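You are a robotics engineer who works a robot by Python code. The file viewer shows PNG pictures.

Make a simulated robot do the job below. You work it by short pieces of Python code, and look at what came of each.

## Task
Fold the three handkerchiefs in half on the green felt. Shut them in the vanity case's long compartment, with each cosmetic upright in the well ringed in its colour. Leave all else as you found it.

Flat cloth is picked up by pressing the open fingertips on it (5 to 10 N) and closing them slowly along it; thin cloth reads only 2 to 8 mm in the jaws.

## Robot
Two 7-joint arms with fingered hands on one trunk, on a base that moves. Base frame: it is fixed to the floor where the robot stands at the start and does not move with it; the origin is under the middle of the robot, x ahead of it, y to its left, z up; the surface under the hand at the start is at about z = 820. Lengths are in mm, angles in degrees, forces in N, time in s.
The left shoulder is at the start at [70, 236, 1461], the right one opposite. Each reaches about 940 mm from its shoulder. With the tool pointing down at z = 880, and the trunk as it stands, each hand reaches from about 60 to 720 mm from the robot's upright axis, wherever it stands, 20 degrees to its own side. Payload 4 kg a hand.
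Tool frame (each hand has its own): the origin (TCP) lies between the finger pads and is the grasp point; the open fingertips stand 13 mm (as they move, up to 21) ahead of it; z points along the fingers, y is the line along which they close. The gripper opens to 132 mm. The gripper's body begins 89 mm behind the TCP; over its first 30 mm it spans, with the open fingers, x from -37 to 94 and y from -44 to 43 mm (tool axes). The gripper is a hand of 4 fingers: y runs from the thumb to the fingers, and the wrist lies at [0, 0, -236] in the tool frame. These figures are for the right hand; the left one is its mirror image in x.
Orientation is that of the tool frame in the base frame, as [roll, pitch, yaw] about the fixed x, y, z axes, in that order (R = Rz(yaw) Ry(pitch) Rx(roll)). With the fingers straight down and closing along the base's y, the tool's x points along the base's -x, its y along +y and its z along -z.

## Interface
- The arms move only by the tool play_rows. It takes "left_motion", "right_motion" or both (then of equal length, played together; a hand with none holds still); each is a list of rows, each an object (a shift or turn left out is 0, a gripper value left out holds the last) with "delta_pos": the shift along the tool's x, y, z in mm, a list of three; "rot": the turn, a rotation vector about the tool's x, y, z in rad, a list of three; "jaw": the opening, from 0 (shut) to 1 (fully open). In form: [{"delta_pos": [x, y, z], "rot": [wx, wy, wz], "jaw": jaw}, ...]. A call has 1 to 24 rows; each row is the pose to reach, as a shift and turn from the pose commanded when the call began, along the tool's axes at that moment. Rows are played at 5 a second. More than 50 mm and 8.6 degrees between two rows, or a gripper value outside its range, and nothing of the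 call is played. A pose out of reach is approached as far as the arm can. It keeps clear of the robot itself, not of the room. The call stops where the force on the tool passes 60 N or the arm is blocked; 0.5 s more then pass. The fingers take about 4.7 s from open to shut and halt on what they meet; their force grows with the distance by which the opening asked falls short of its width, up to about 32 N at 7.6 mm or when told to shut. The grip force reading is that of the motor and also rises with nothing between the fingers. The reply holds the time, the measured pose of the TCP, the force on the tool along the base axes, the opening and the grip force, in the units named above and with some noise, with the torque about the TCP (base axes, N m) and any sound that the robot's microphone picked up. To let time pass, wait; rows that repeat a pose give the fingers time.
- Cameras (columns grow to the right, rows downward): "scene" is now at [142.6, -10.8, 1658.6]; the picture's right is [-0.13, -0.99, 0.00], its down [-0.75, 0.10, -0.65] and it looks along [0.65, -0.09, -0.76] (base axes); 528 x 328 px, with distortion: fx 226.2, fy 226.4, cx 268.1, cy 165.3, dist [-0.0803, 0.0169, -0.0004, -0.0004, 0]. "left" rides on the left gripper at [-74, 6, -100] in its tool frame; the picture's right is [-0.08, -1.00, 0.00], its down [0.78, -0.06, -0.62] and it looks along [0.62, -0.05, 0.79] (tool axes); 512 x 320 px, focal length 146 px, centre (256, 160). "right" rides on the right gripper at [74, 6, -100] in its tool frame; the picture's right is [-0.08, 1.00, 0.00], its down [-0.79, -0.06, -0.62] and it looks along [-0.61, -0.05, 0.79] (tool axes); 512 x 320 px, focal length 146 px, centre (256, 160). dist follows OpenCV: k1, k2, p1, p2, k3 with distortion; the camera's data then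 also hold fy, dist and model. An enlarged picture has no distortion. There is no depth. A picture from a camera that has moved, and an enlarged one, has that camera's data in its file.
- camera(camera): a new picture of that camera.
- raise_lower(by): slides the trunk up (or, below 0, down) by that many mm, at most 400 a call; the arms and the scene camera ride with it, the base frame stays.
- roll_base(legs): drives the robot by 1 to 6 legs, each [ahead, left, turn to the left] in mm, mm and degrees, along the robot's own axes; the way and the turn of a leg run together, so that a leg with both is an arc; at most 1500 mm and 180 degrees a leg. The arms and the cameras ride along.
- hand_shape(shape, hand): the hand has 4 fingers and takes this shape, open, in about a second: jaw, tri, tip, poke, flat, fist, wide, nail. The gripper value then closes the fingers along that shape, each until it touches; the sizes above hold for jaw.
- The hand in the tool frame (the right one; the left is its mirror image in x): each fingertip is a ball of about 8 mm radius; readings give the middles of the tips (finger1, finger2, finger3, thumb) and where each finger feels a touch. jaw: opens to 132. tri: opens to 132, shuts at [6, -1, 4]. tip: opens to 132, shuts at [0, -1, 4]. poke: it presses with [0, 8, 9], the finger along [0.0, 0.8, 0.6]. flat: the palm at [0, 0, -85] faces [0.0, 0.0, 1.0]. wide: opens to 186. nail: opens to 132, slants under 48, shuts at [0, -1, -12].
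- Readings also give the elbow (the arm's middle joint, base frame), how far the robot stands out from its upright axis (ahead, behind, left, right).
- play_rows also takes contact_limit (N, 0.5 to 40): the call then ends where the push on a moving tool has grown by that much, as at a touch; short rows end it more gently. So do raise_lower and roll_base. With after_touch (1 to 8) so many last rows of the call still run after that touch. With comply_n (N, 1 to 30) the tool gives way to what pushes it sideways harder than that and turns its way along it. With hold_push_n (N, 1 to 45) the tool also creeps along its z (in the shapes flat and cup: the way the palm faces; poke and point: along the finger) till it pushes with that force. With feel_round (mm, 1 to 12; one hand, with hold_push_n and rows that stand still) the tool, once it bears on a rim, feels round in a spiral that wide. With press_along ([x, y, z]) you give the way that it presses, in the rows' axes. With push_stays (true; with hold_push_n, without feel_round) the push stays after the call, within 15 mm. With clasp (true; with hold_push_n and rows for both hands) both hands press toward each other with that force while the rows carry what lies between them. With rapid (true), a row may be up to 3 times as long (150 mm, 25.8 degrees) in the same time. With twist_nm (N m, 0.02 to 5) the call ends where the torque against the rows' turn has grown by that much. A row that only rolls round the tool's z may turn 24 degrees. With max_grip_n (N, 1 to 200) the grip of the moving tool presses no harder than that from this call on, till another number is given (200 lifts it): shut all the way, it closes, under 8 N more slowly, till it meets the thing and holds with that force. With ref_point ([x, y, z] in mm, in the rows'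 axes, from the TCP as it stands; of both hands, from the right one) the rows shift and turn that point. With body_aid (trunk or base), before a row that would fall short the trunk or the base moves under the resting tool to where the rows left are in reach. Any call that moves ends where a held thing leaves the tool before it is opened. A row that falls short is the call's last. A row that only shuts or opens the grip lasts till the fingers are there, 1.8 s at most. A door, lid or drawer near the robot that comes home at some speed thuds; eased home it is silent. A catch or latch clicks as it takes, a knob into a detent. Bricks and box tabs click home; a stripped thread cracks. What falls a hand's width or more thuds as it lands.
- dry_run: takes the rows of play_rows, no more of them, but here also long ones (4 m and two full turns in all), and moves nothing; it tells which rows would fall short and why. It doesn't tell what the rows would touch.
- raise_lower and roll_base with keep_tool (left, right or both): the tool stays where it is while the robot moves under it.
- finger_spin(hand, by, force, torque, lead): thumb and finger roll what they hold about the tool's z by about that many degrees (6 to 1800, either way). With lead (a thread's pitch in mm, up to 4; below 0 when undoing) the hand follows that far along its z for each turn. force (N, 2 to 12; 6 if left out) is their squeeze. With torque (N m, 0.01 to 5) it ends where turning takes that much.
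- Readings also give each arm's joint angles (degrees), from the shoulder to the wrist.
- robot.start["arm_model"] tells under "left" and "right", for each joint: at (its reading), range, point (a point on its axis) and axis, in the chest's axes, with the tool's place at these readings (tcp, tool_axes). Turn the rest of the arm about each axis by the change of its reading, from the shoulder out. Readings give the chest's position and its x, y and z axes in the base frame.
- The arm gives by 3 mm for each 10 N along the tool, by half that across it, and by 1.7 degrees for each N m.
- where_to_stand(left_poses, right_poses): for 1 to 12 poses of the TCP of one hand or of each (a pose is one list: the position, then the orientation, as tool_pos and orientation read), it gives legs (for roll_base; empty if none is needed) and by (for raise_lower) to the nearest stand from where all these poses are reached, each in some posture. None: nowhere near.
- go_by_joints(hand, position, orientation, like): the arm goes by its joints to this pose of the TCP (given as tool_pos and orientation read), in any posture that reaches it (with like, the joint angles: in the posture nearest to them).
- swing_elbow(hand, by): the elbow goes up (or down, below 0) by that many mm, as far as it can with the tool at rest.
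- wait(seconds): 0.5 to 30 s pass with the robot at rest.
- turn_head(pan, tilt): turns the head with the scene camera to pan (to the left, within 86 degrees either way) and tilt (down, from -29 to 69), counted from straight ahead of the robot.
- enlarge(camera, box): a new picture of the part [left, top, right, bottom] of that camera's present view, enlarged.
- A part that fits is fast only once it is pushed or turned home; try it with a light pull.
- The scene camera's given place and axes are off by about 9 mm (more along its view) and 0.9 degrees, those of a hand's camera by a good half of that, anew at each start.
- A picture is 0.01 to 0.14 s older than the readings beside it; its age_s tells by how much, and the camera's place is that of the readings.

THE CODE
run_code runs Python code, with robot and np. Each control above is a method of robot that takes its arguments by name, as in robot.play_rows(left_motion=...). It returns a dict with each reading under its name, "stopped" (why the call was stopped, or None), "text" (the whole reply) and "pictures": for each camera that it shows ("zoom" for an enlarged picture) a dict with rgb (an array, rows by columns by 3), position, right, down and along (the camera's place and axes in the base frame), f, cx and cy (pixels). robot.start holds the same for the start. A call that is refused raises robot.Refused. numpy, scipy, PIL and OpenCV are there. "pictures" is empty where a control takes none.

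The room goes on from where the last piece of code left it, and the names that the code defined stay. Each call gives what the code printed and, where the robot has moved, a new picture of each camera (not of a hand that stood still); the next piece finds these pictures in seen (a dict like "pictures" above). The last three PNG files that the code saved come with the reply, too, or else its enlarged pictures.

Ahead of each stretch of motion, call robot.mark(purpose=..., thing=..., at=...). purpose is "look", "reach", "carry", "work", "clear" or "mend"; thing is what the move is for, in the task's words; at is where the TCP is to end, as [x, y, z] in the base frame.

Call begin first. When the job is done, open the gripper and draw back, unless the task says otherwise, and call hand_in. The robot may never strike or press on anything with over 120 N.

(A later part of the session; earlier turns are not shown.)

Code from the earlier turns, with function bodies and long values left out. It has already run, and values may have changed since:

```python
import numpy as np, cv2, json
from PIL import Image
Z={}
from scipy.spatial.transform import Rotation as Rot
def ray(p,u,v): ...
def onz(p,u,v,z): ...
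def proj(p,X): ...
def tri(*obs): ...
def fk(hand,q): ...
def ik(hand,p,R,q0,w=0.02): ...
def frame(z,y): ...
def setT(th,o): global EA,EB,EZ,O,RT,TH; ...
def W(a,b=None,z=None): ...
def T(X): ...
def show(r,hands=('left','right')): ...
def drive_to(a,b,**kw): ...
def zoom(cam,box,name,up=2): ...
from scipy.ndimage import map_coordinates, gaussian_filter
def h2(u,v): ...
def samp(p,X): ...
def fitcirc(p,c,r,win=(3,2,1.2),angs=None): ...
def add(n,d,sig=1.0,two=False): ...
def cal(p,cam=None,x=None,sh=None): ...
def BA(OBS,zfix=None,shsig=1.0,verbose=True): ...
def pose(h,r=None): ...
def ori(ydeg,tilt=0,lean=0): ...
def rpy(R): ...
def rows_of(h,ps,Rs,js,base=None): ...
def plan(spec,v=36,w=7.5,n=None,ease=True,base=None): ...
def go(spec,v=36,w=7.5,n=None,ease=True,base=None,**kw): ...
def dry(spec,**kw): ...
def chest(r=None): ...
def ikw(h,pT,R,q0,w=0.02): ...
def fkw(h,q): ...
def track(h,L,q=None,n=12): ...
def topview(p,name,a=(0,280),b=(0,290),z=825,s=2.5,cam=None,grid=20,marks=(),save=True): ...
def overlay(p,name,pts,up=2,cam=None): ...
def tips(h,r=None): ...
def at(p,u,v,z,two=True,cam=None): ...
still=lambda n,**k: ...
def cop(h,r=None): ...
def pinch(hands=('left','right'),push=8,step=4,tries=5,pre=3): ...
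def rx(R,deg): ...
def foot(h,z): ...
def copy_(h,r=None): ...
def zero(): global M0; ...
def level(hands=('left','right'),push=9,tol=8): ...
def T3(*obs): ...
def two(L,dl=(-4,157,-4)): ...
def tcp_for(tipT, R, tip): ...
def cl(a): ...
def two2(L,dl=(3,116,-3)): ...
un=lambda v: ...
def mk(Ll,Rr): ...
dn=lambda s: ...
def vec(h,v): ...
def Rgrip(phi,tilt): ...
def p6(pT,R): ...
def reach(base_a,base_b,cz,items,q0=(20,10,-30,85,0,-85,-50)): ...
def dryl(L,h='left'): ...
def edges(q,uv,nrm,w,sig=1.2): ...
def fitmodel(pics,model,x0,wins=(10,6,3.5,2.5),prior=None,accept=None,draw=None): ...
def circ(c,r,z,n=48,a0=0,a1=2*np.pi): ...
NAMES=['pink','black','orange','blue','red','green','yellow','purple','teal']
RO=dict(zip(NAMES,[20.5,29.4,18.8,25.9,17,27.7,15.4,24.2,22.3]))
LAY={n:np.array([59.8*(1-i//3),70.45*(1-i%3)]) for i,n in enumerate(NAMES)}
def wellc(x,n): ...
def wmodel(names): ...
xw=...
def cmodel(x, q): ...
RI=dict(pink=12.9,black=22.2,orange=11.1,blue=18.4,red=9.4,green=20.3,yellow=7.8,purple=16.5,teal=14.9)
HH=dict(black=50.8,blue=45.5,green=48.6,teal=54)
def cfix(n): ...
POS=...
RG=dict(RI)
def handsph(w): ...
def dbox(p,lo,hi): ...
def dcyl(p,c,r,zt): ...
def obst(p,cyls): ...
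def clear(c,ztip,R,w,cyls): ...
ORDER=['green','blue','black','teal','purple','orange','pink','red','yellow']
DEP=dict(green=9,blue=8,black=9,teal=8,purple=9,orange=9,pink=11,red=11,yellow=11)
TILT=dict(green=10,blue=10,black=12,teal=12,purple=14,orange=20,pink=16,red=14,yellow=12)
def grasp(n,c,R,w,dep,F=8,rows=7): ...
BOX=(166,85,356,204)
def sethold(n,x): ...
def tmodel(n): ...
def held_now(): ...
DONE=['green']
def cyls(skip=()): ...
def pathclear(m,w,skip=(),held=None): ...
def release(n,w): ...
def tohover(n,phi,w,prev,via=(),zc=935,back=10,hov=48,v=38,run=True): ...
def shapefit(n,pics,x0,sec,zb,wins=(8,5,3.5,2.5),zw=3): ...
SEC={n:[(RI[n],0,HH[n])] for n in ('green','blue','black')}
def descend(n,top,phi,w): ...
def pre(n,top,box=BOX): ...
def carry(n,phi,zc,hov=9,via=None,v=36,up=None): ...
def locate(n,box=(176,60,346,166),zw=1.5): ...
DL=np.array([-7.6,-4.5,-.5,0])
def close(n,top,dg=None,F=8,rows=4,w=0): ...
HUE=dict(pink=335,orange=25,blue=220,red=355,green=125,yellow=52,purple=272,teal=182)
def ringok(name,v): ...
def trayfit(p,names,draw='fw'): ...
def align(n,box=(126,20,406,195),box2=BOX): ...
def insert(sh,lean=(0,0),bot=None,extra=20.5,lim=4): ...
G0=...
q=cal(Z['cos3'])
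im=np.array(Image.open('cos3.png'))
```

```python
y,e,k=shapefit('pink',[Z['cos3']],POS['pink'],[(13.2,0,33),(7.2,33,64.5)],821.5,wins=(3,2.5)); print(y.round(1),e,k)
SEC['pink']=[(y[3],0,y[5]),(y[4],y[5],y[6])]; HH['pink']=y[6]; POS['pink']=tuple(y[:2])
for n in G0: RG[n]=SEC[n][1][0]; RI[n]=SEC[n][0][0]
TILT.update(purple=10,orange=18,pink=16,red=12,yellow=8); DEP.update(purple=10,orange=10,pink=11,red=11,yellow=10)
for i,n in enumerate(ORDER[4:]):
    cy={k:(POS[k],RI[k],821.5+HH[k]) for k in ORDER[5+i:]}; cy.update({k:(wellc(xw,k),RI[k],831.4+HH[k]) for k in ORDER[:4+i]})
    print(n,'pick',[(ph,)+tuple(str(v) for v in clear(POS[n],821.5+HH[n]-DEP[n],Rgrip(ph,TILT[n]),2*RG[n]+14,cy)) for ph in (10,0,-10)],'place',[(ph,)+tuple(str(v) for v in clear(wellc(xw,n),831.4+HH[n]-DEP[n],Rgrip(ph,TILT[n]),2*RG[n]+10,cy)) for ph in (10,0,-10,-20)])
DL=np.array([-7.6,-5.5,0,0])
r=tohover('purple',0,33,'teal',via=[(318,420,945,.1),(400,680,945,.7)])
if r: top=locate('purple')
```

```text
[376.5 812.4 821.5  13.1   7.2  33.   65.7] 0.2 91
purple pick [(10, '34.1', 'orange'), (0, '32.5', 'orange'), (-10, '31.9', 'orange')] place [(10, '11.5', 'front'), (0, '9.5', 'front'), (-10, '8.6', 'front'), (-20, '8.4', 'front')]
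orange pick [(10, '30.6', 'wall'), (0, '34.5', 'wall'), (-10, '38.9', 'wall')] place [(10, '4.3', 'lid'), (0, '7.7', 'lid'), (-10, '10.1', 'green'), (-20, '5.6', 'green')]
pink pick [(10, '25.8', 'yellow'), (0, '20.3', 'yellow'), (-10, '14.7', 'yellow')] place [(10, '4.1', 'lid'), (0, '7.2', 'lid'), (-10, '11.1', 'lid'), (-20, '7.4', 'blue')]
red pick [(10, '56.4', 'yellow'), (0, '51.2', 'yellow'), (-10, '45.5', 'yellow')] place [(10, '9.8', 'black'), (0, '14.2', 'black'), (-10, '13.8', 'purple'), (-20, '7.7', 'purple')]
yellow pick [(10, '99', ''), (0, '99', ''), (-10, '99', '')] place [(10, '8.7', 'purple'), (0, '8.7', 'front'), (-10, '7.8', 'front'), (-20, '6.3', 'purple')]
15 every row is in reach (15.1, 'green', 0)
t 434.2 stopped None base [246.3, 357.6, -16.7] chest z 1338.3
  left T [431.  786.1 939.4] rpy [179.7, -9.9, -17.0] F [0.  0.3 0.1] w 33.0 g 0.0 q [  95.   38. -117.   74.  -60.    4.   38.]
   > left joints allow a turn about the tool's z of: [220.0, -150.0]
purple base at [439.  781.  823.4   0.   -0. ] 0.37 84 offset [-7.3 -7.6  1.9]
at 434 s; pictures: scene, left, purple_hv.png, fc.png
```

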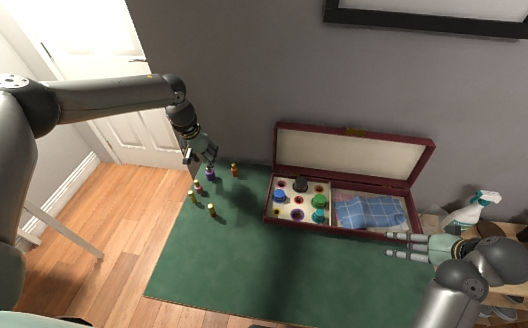

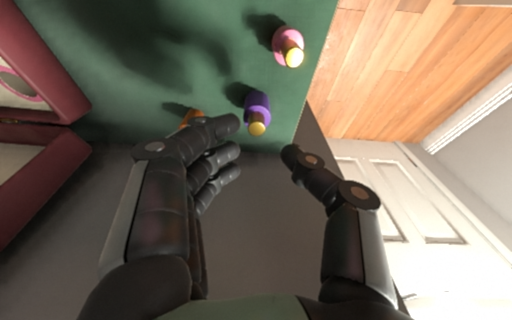

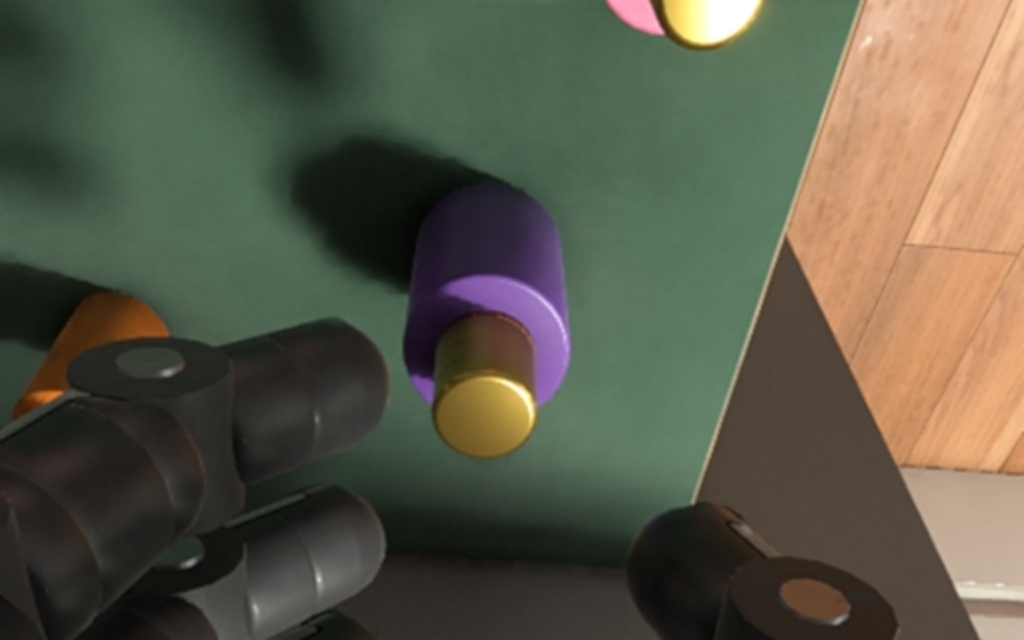

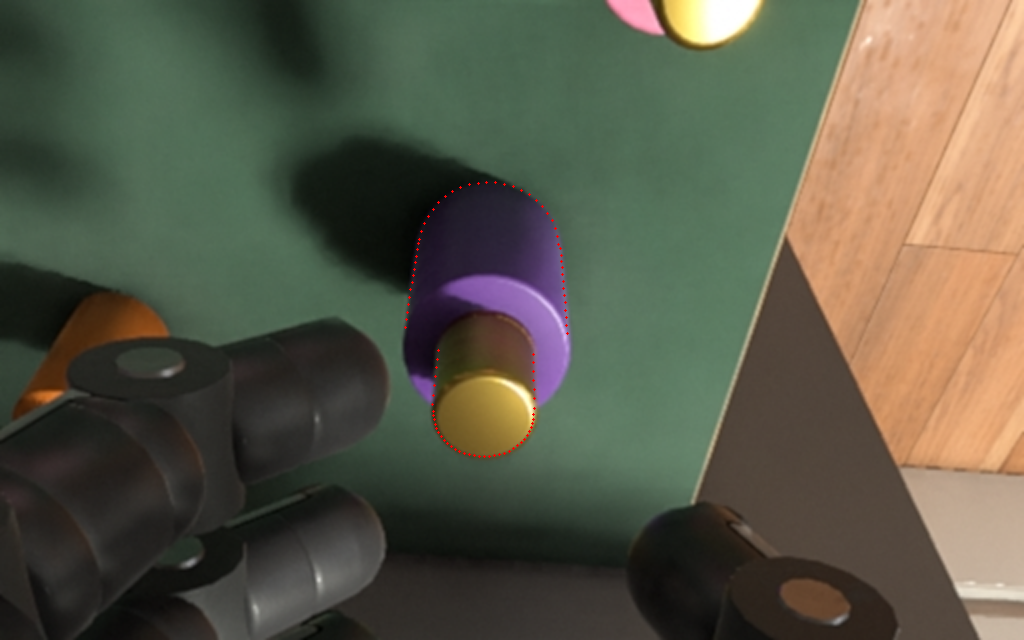

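```python
OFF=np.array([-3,3.3,4.5])
r=descend('purple',top,0,33)
if r:
    top,dg=pre('purple',top)
    if np.abs(dg).max()<3 and np.linalg.norm(r['left_wrist_force'])<1.5: r,y=close('purple',top,dg,w=11)
```

```text
(33.1, 'orange', 4)
t 435.6 stopped None base [246.3, 357.6, -16.8] chest z 1338.3
  left T [441.4 784.6 883.3] rpy [-179.9, -10.0, -17.0] F [0.1 0.3 0.3] w 33.0 g 0.1 q [  88.   34. -118.   66.  -55.    4.   36.]
   > left joints allow a turn about the tool's z of: [220.0, -160.0]
top [438.3 781.6 888.4] 0.38 85 grip point off centre by [-0.9 -0.3 -0.2]
t 437.4 stopped None base [246.3, 357.6, -16.8] chest z 1338.3
  left T [441.3 784.6 883.6] rpy [-179.9, -10.1, -17.0] F [0.  0.5 0.4] w 15.8 g 8.0 q [  88.   34. -118.   66.  -55.    4.   36.]
   > left_touch: [-, [0.9, 11.8, 4.9], -, [0.5, -8.5, 2.9]]
   > left joints allow a turn about the tool's z of: [220.0, -160.0]
[[-23.3  10.8   3.7]
 [  1.2  17.5   5.2]
 [ 23.   11.8   4.6]
 [  0.3 -14.7   2.1]]
in hand [439.2 781.5 822.9   0.1  -0.5] 0.59 52 moved [ 0.9 -0.1  0.   0.1 -0.5]
at 437 s; pictures: scene, left, purple_pre.png, purple_in.png, fc.png
```

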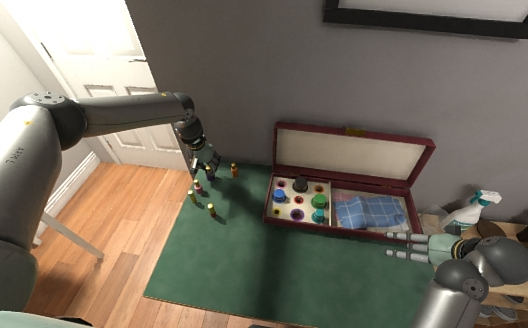

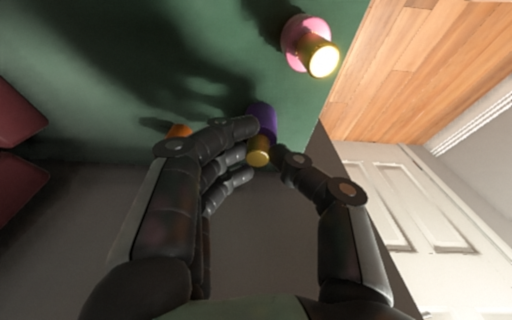

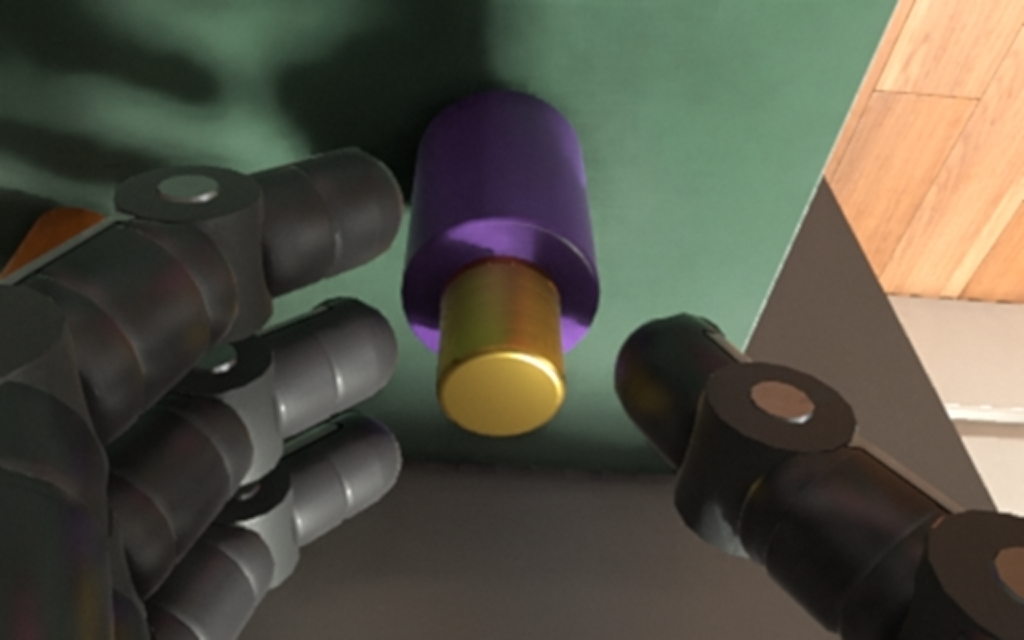

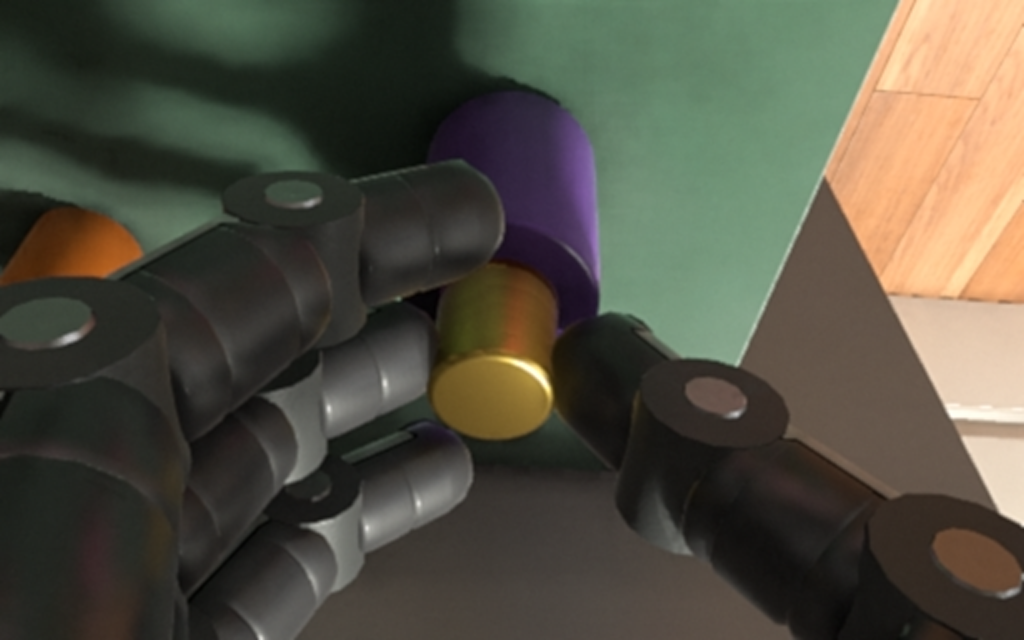

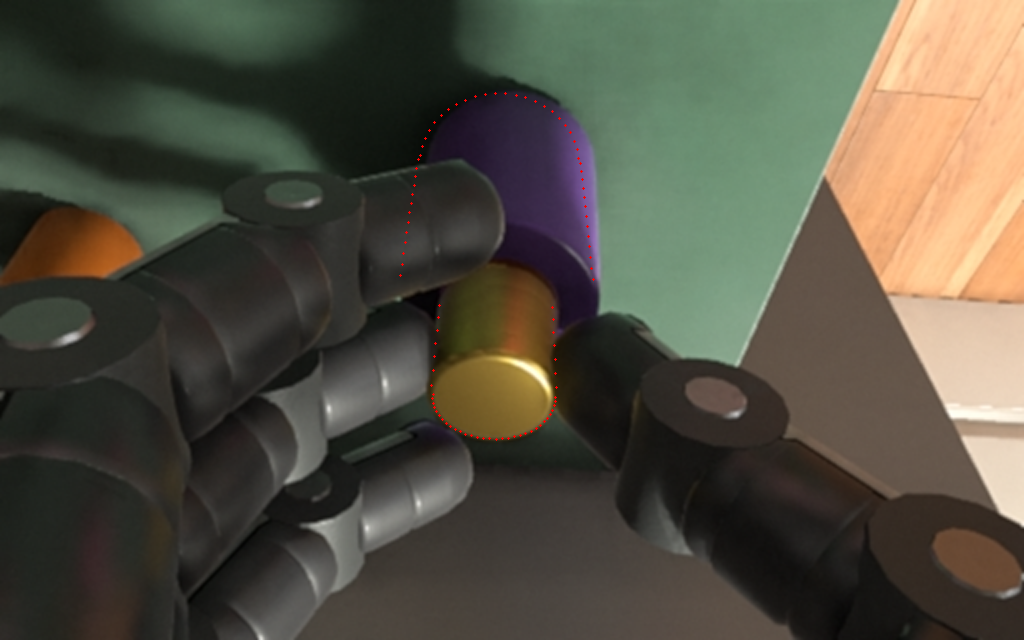

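```python
def align(n,box=(126,20,406,195),box2=(166,70,356,189)):
    xx=trayfit(zoom('left',box,'hv'),NAMES)
    p2=zoom('left',box2,'hv2'); x0=held_now(); best=None; dep=HH[n]-DEP[n]; Rt=RT.T@pose('left')[1]; yd=Rt[:2,1]/np.linalg.norm(Rt[:2,1]); xd=np.array([yd[1],-yd[0]])
    for ly in (0,2.5,5,-2.5):
        for lx in (0,3,-3):
            l=ly*yd+lx*xd; s=x0.copy(); s[3:]+=l; s[:2]-=np.radians(l)*dep
            y,e,k=fitmodel([p2],tmodel(n),s,wins=(5,3.5,2.5),prior=lambda y:np.r_[(y[:2]+np.radians(y[3:])*dep-x0[:2]-np.radians(x0[3:])*dep)*.5,(y[2]-x0[2])*3,(y[3:]-x0[3:])*.15])
            if best is None or k-20*e>best[2]-20*best[1]: best=(y,e,k)
    y,e,k=fitmodel([p2],tmodel(n),best[0],wins=(2.5,),prior=lambda y:np.r_[(y[2]-x0[2])*3,(y-best[0])*.2],draw='fc')
    print('held: expected',x0.round(1),'fit',y.round(1),e,k)
    c=wellc(xx,n); print('well',c.round(1),'shift needed',(c-y[:3]).round(1),'lean',y[3:].round(1)); return c,y,x0,xx
DL=np.array([-7.7,-6,-1.5,0])
r=carry('purple',0,886,hov=10,via=(335,575))
if r: c,y,x0,xx=align('purple')
```

```text
15 every row is in reach hand (37.0, 'front', 14) item (9.4, 14)
t 441.4 stopped None base [246.3, 357.5, -16.8] chest z 1337.5
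  left T [309.6 435.9 918.3] rpy [-179.7, -10.0, -17.0] F [ 0.3  0.2 -0.4] w 15.2 g 8.0 q [  89.    3. -109.   85.  -70.   -9.   82.]
   > left_touch: [-, [0.7, 10.3, 4.3], -, [-0.5, -8.4, 3.4]]
   > left joints allow a turn about the tool's z of: [270.0, -100.0]
tray offset [-7.9 -6.5 -1.4 -0.1] 0.16 105 of 109
held: expected [307.4 432.9 857.6   0.1  -0.2] fit [306.4 435.  857.7  -0.   -2.5] 0.41 71
well [307.4 432.2 848. ] shift needed [ 1.1 -2.8 -9.7] lean [-0.  -2.5]
at 441 s; pictures: scene, left, fw.png, hv2.png, fc.png
```

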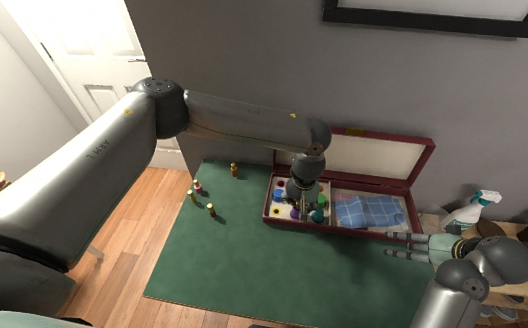

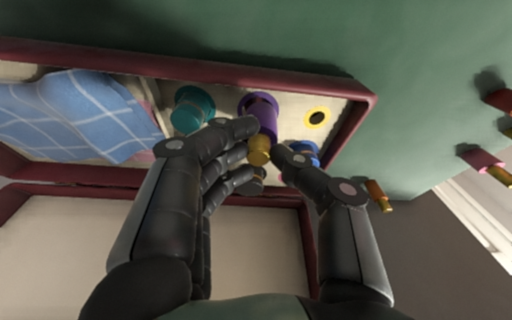

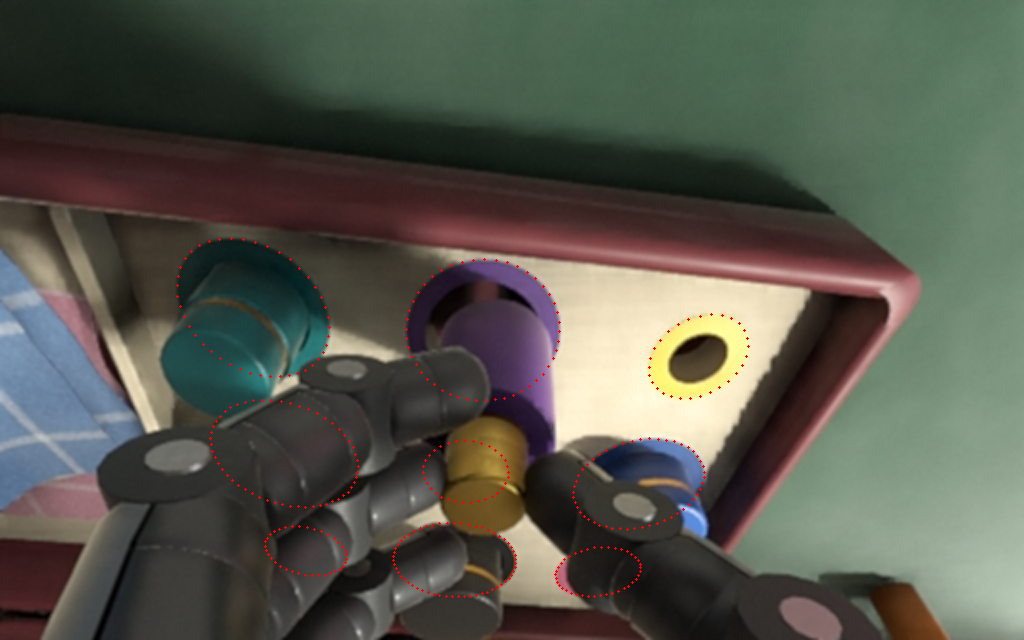

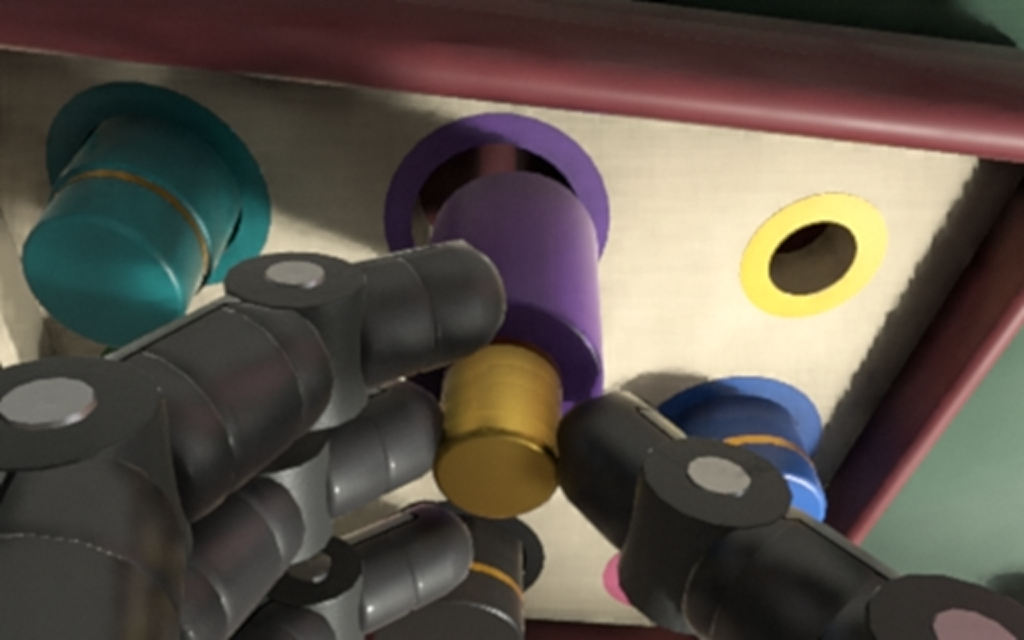

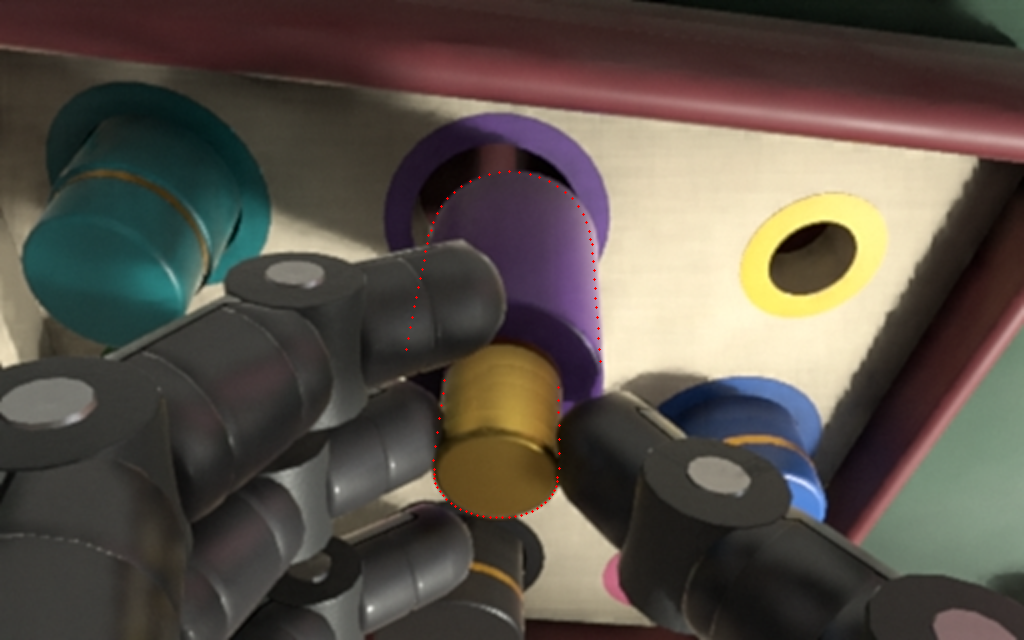

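```python
r,dz=insert([.9,-3.5,-9.7],lean=(0,-3.1),bot=y[:3])
p=zoom('left',(166,70,356,189),'zl')
```

```text
t 443.9 stopped stopped in row 9 (left hand): the force on the tool changed by as much as was asked; the commanded pose now lies on the row's line, as far along as the tool got base [246.3, 357.6, -16.8] chest z 1337.3
  left T [309.3 435.6 890.5] rpy [177.0, -9.8, -16.5] F [0.2 0.4 0.5] w 15.2 g 7.6 q [  86.    5. -110.   84.  -65.  -11.   79.]
   > left_touch: [-, [1.2, 10.3, 5.2], -, [-0.3, -9.3, 4.4]]
   > left joints allow a turn about the tool's z of: [270.0, -100.0]
   > stopped in row 9 (left hand): the force on the tool changed by as much as was asked; the commanded pose now lies on the row's line, as far along as the tool got
below the rim by 18.1
at 444 s; pictures: scene, left, zl.png
```

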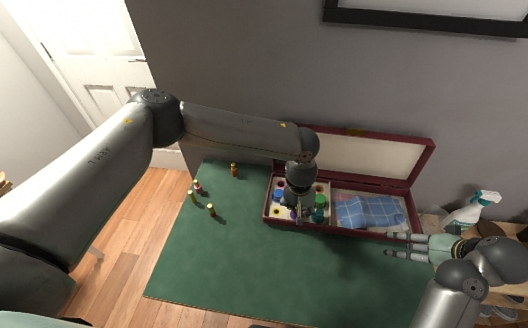

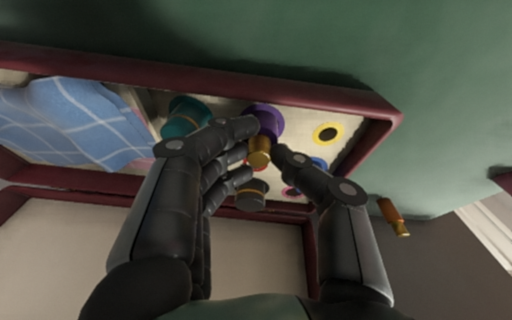

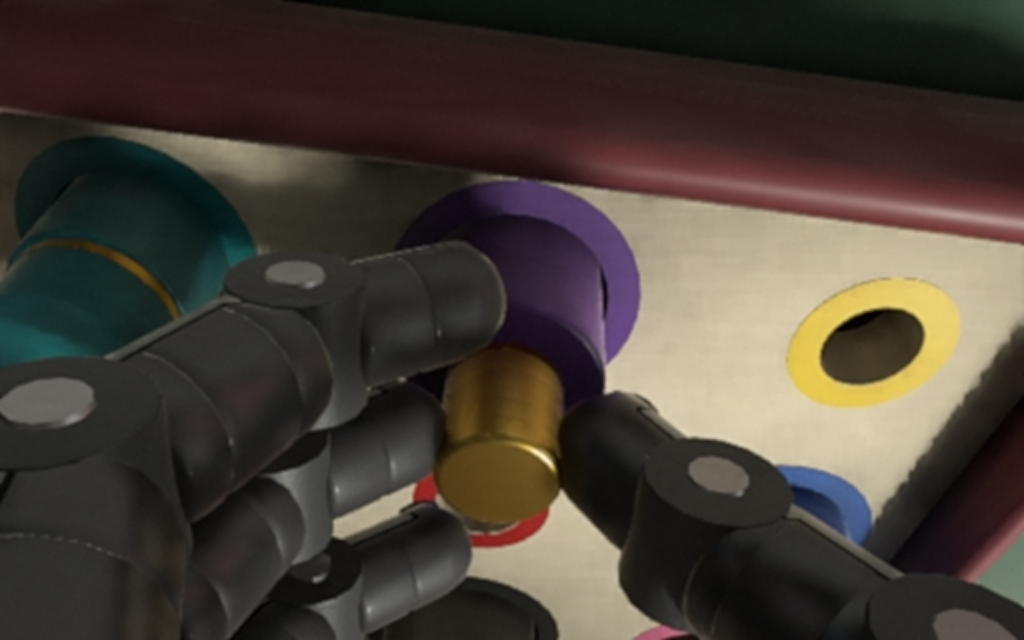

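```python
r=release('purple',30); DONE.append('purple')
Rg0=Rgrip
def Rgrip(phi,tilt): return rx(Rg0(phi,tilt),-3)
DL=np.array([-7.6,-6,0,0])
r=tohover('orange',-10,30,'purple',via=[(322,480,945,.1),(420,650,942,.8)])
if r: top=locate('orange')
```

```text
t 445.5 stopped None base [246.3, 357.5, -16.8] chest z 1337.3
  left T [309.4 435.6 890.4] rpy [177.0, -9.9, -16.5] F [0.3 0.2 0.1] w 29.9 g 0.1 q [  86.    5. -110.   84.  -65.  -12.   79.]
   > left joints allow a turn about the tool's z of: [270.0, -100.0]
[[-22.9  22.1   5.5]
 [ -0.3  23.    4.6]
 [ 22.7  23.1   6. ]
 [  0.5 -24.7   3.3]]
11 every row is in reach (26.0, 'front', 0)
t 448.9 stopped None base [246.3, 357.6, -16.8] chest z 1336.6
  left T [460.2 695.6 940. ] rpy [177.0, -18.1, -27.1] F [0.1 0.2 0.3] w 30.1 g 0.0 q [  93.   34. -115.   78.  -51.   -0.   34.]
   > left joints allow a turn about the tool's z of: [220.0, -160.0]
orange base at [466.4 690.9 822.2   0.    0. ] 0.24 90 offset [-8.8 -6.4  0.7]
at 449 s; pictures: scene, left, orange_hv.png, fc.png
```

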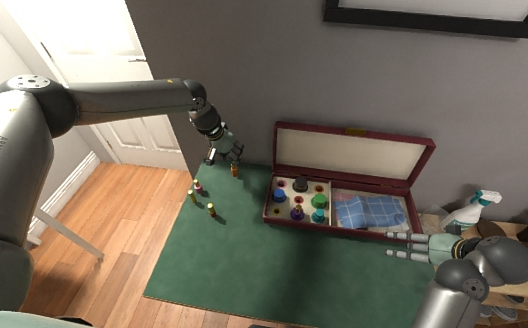

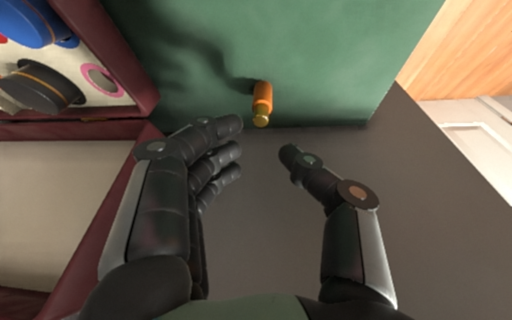

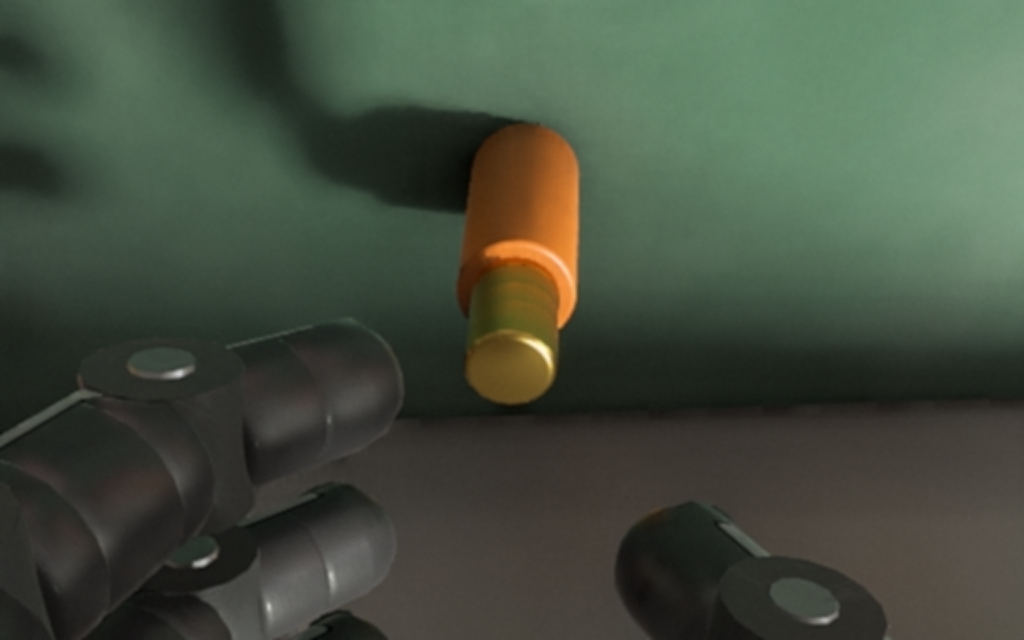

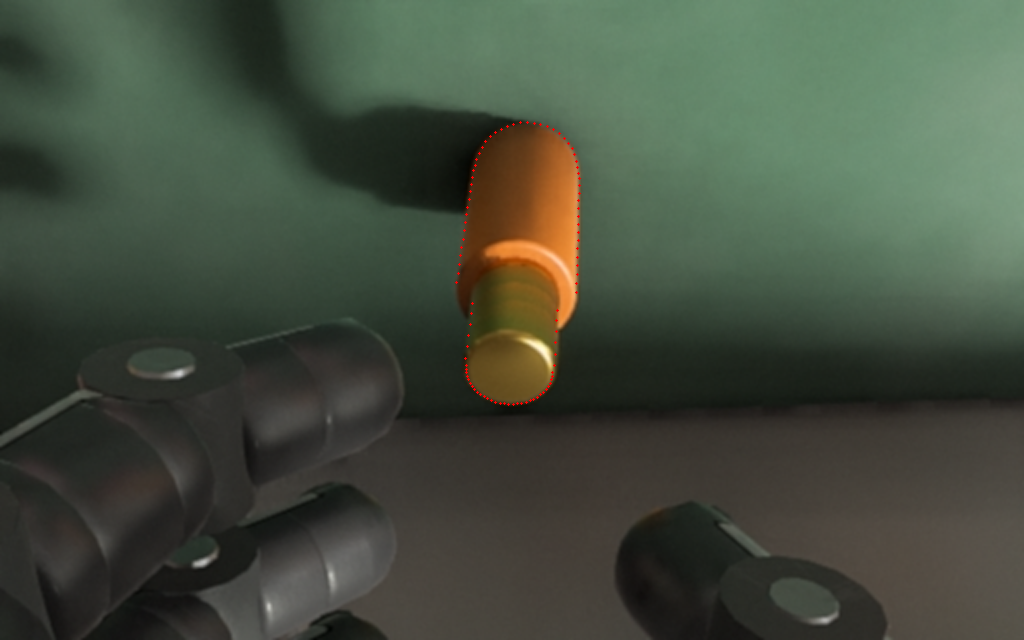

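```python
OFF=np.array([-3,3.6,4.5])
r=descend('orange',top,-10,30)
if r:
    top,dg=pre('orange',top)
    if np.abs(dg).max()<3 and np.linalg.norm(r['left_wrist_force'])<1.5: r,y=close('orange',top,dg,w=8)
```

```text
(40.1, 'wall', 2)
t 450.3 stopped None base [246.3, 357.5, -16.8] chest z 1336.6
  left T [469.1 694.6 882.6] rpy [176.9, -17.9, -27.0] F [0.1 0.2 0.1] w 30.1 g 0.0 q [  87.   31. -116.   70.  -46.   -0.   31.]
   > left joints allow a turn about the tool's z of: [220.0, -350.0]
top [467.4 691.3 886.9] 0.23 82 grip point off centre by [ 0.2 -0.4  0.8]
t 452.2 stopped None base [246.3, 357.6, -16.8] chest z 1336.6
  left T [469.1 694.5 882.6] rpy [176.9, -17.9, -27.0] F [0.1 0.3 0.2] w 13.4 g 6.1 q [  87.   31. -116.   70.  -46.   -0.   31.]
   > left_touch: [-, [0.7, 8.8, 4.9], -, [0.8, -8.4, 4.7]]
   > left joints allow a turn about the tool's z of: [220.0, -350.0]
[[-23.   11.4   3.8]
 [  0.1  15.6   5. ]
 [ 23.7  12.    4.5]
 [ -0.7 -14.5   3.4]]
in hand [467.3 693.4 821.3   0.5  -0.8] 0.66 65 moved [-0.   2.1  0.2  0.5 -0.8]
at 452 s; pictures: scene, left, orange_pre.png, orange_in.png, fc.png
```

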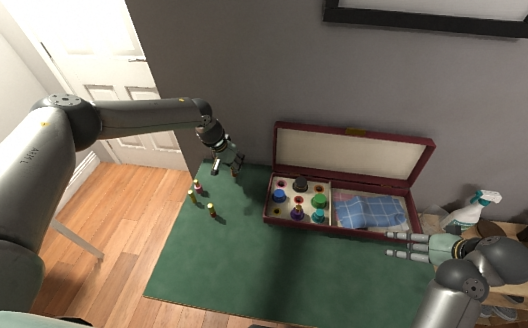

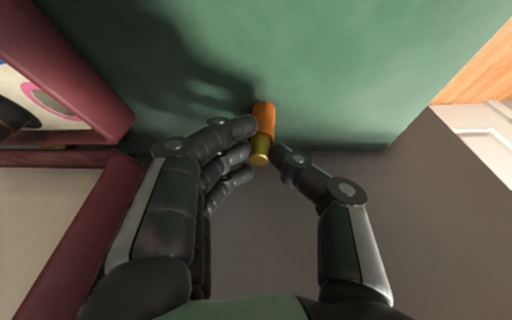

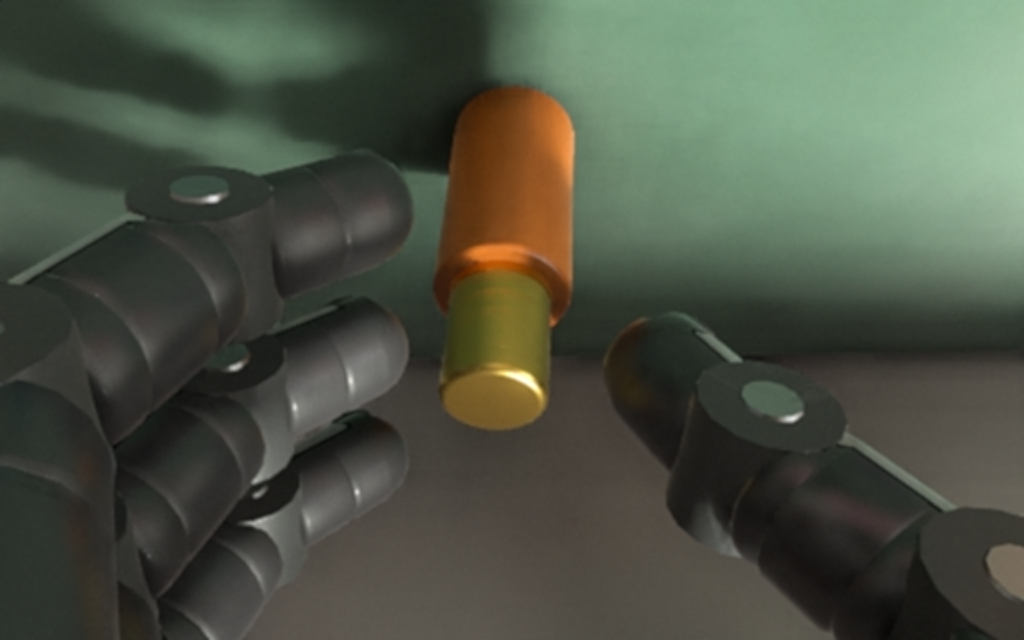

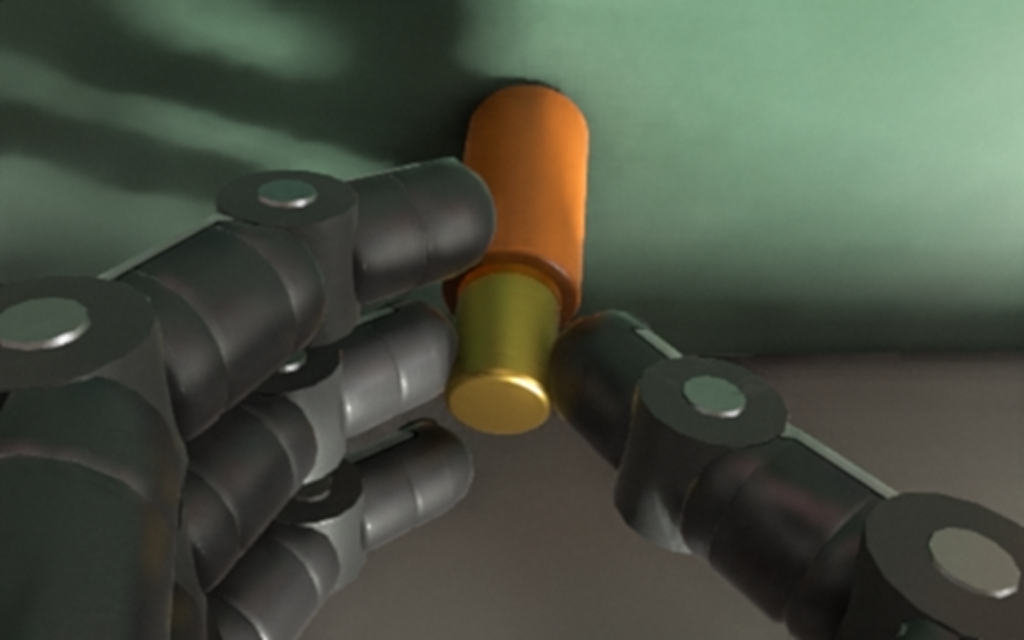

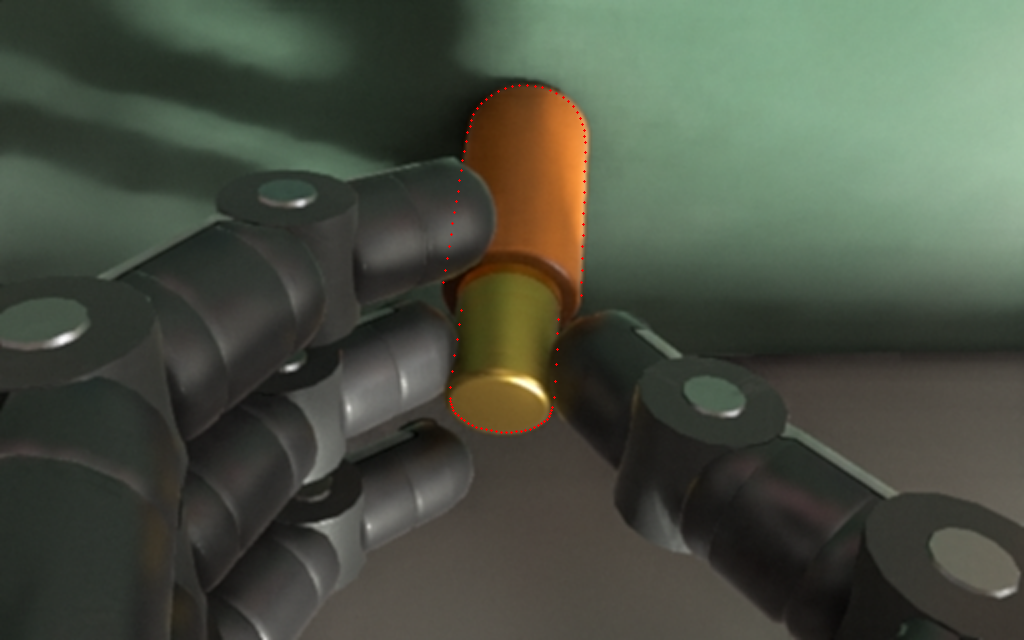

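```python
import inspect
DL=np.array([-7.7,-6,-1.5,0.])
print({n:wellc(xw,n).round(0).tolist() for n in LAY})
r=carry('orange',-10,900,hov=10,via=(385,540))
if r is not None:
    c,y,x0,xx=align('orange')
```

```text
{'pink': [437.0, 506.0, 849.0], 'black': [435.0, 436.0, 849.0], 'orange': [433.0, 365.0, 849.0], 'blue': [377.0, 508.0, 849.0], 'red': [375.0, 437.0, 849.0], 'green': [373.0, 367.0, 849.0], 'yellow': [317.0, 509.0, 849.0], 'purple': [315.0, 439.0, 849.0], 'teal': [314.0, 368.0, 849.0]}
15 every row is in reach hand (14.9, 'lid', 14) item (9.4, 14)
t 456.4 stopped None base [246.3, 357.5, -16.8] chest z 1336.5
  left T [427.  360.7 920.1] rpy [177.1, -18.0, -27.1] F [-0.   0.1 -0.3] w 8.6 g 3.0 q [  86.  -10. -111.   53.  -59.   -4.   55.]
   > left_touch: [-, [1.5, 7.4, 6.9], -, [1.8, -8.3, 4.8]]
   > left joints allow a turn about the tool's z of: [250.0, -210.0]
tray offset [-7.3 -5.4 -2.1 -0.2] 0.16 99 of 106
held: expected [425.4 359.8 858.8  -0.1  -0.2] fit [424.7 358.4 858.7   2.3   0.4] 0.23 82
well [425.6 359.6 847.3] shift needed [  0.9   1.3 -11.4] lean [2.3 0.4]
at 456 s; pictures: scene, left, fw.png, hv2.png, fc.png
```

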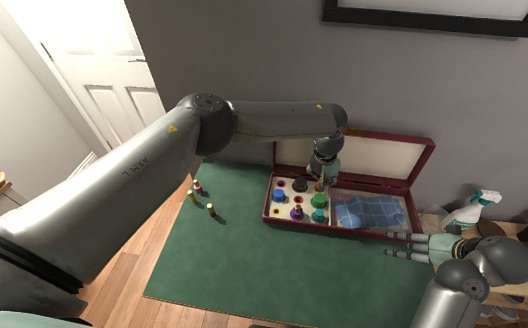

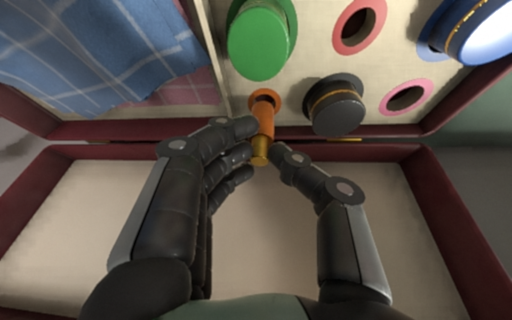

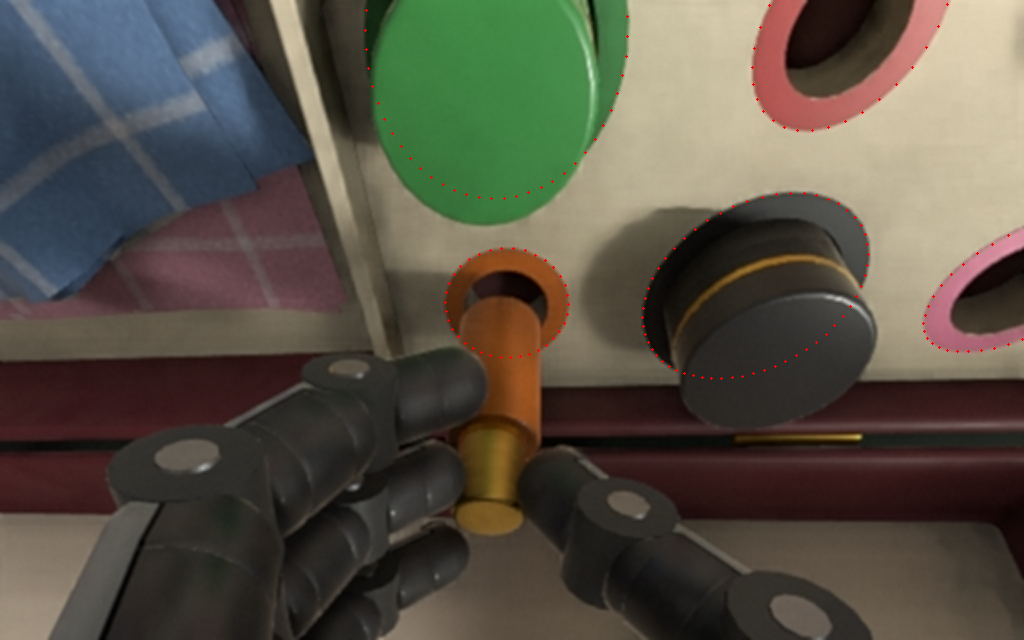

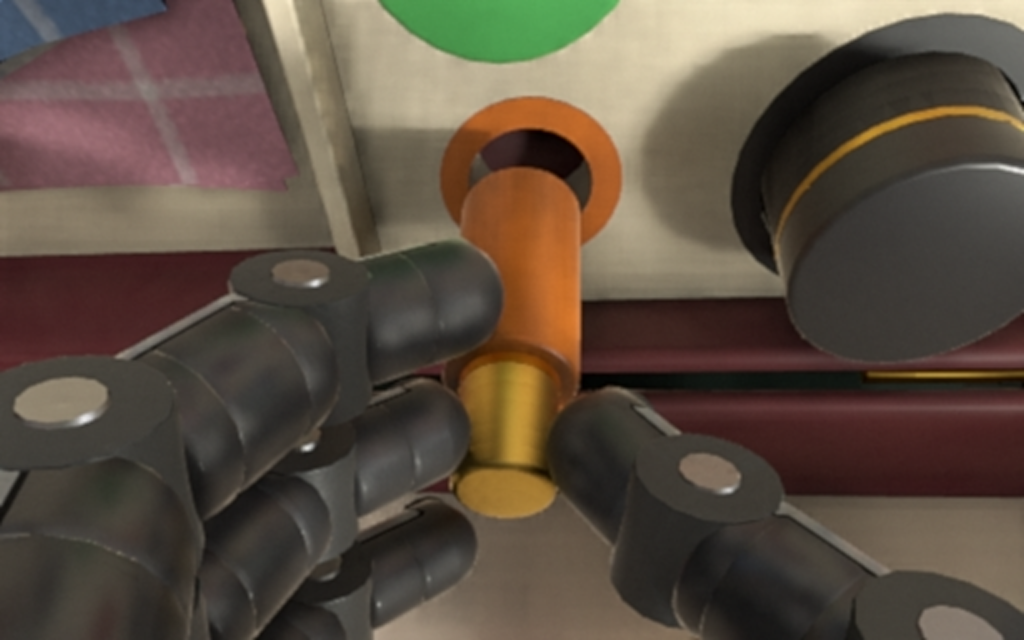

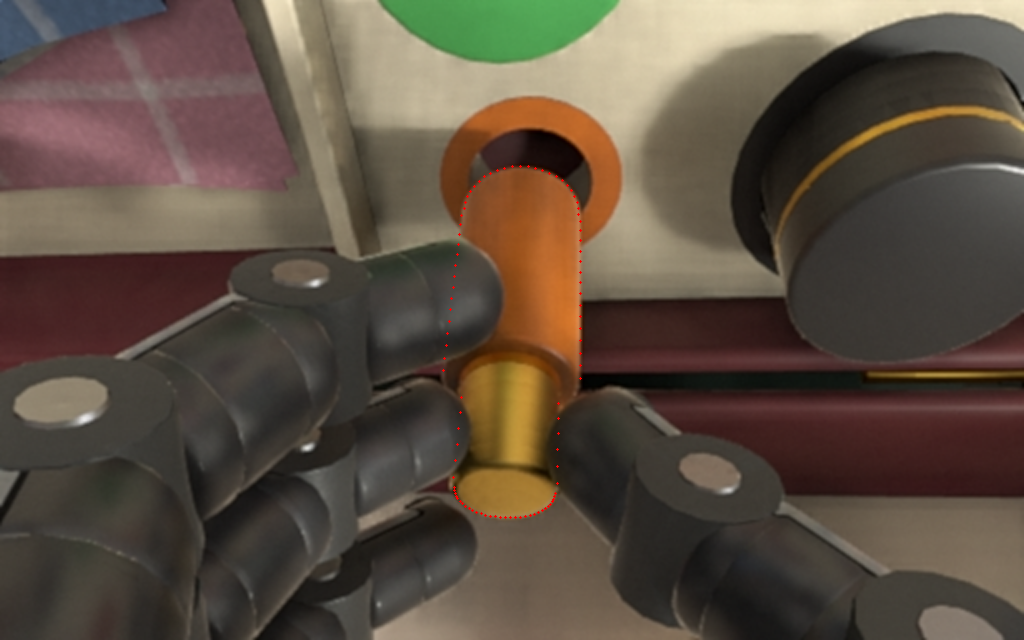

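```python
r,dz=insert([0.9,1.3,-11.4],lean=(2.0,0.4),bot=y[:3])
p=zoom('left',(166,70,356,189),'ins')
```

```text
t 458.7 stopped None base [246.3, 357.6, -16.8] chest z 1336.5
  left T [425.3 361.2 887.1] rpy [177.9, -19.9, -27.4] F [-0.5  0.3  1.5] w 7.7 g 2.2 q [  83.  -10. -113.   52.  -55.   -8.   54.]
   > left_touch: [-, [4.1, 5.0, 7.1], [19.2, 5.0, 3.6], [5.2, -7.1, 6.2]]
   > left joints allow a turn about the tool's z of: [250.0, -220.0]
below the rim by 21.6
at 459 s; pictures: scene, left, ins.png
```

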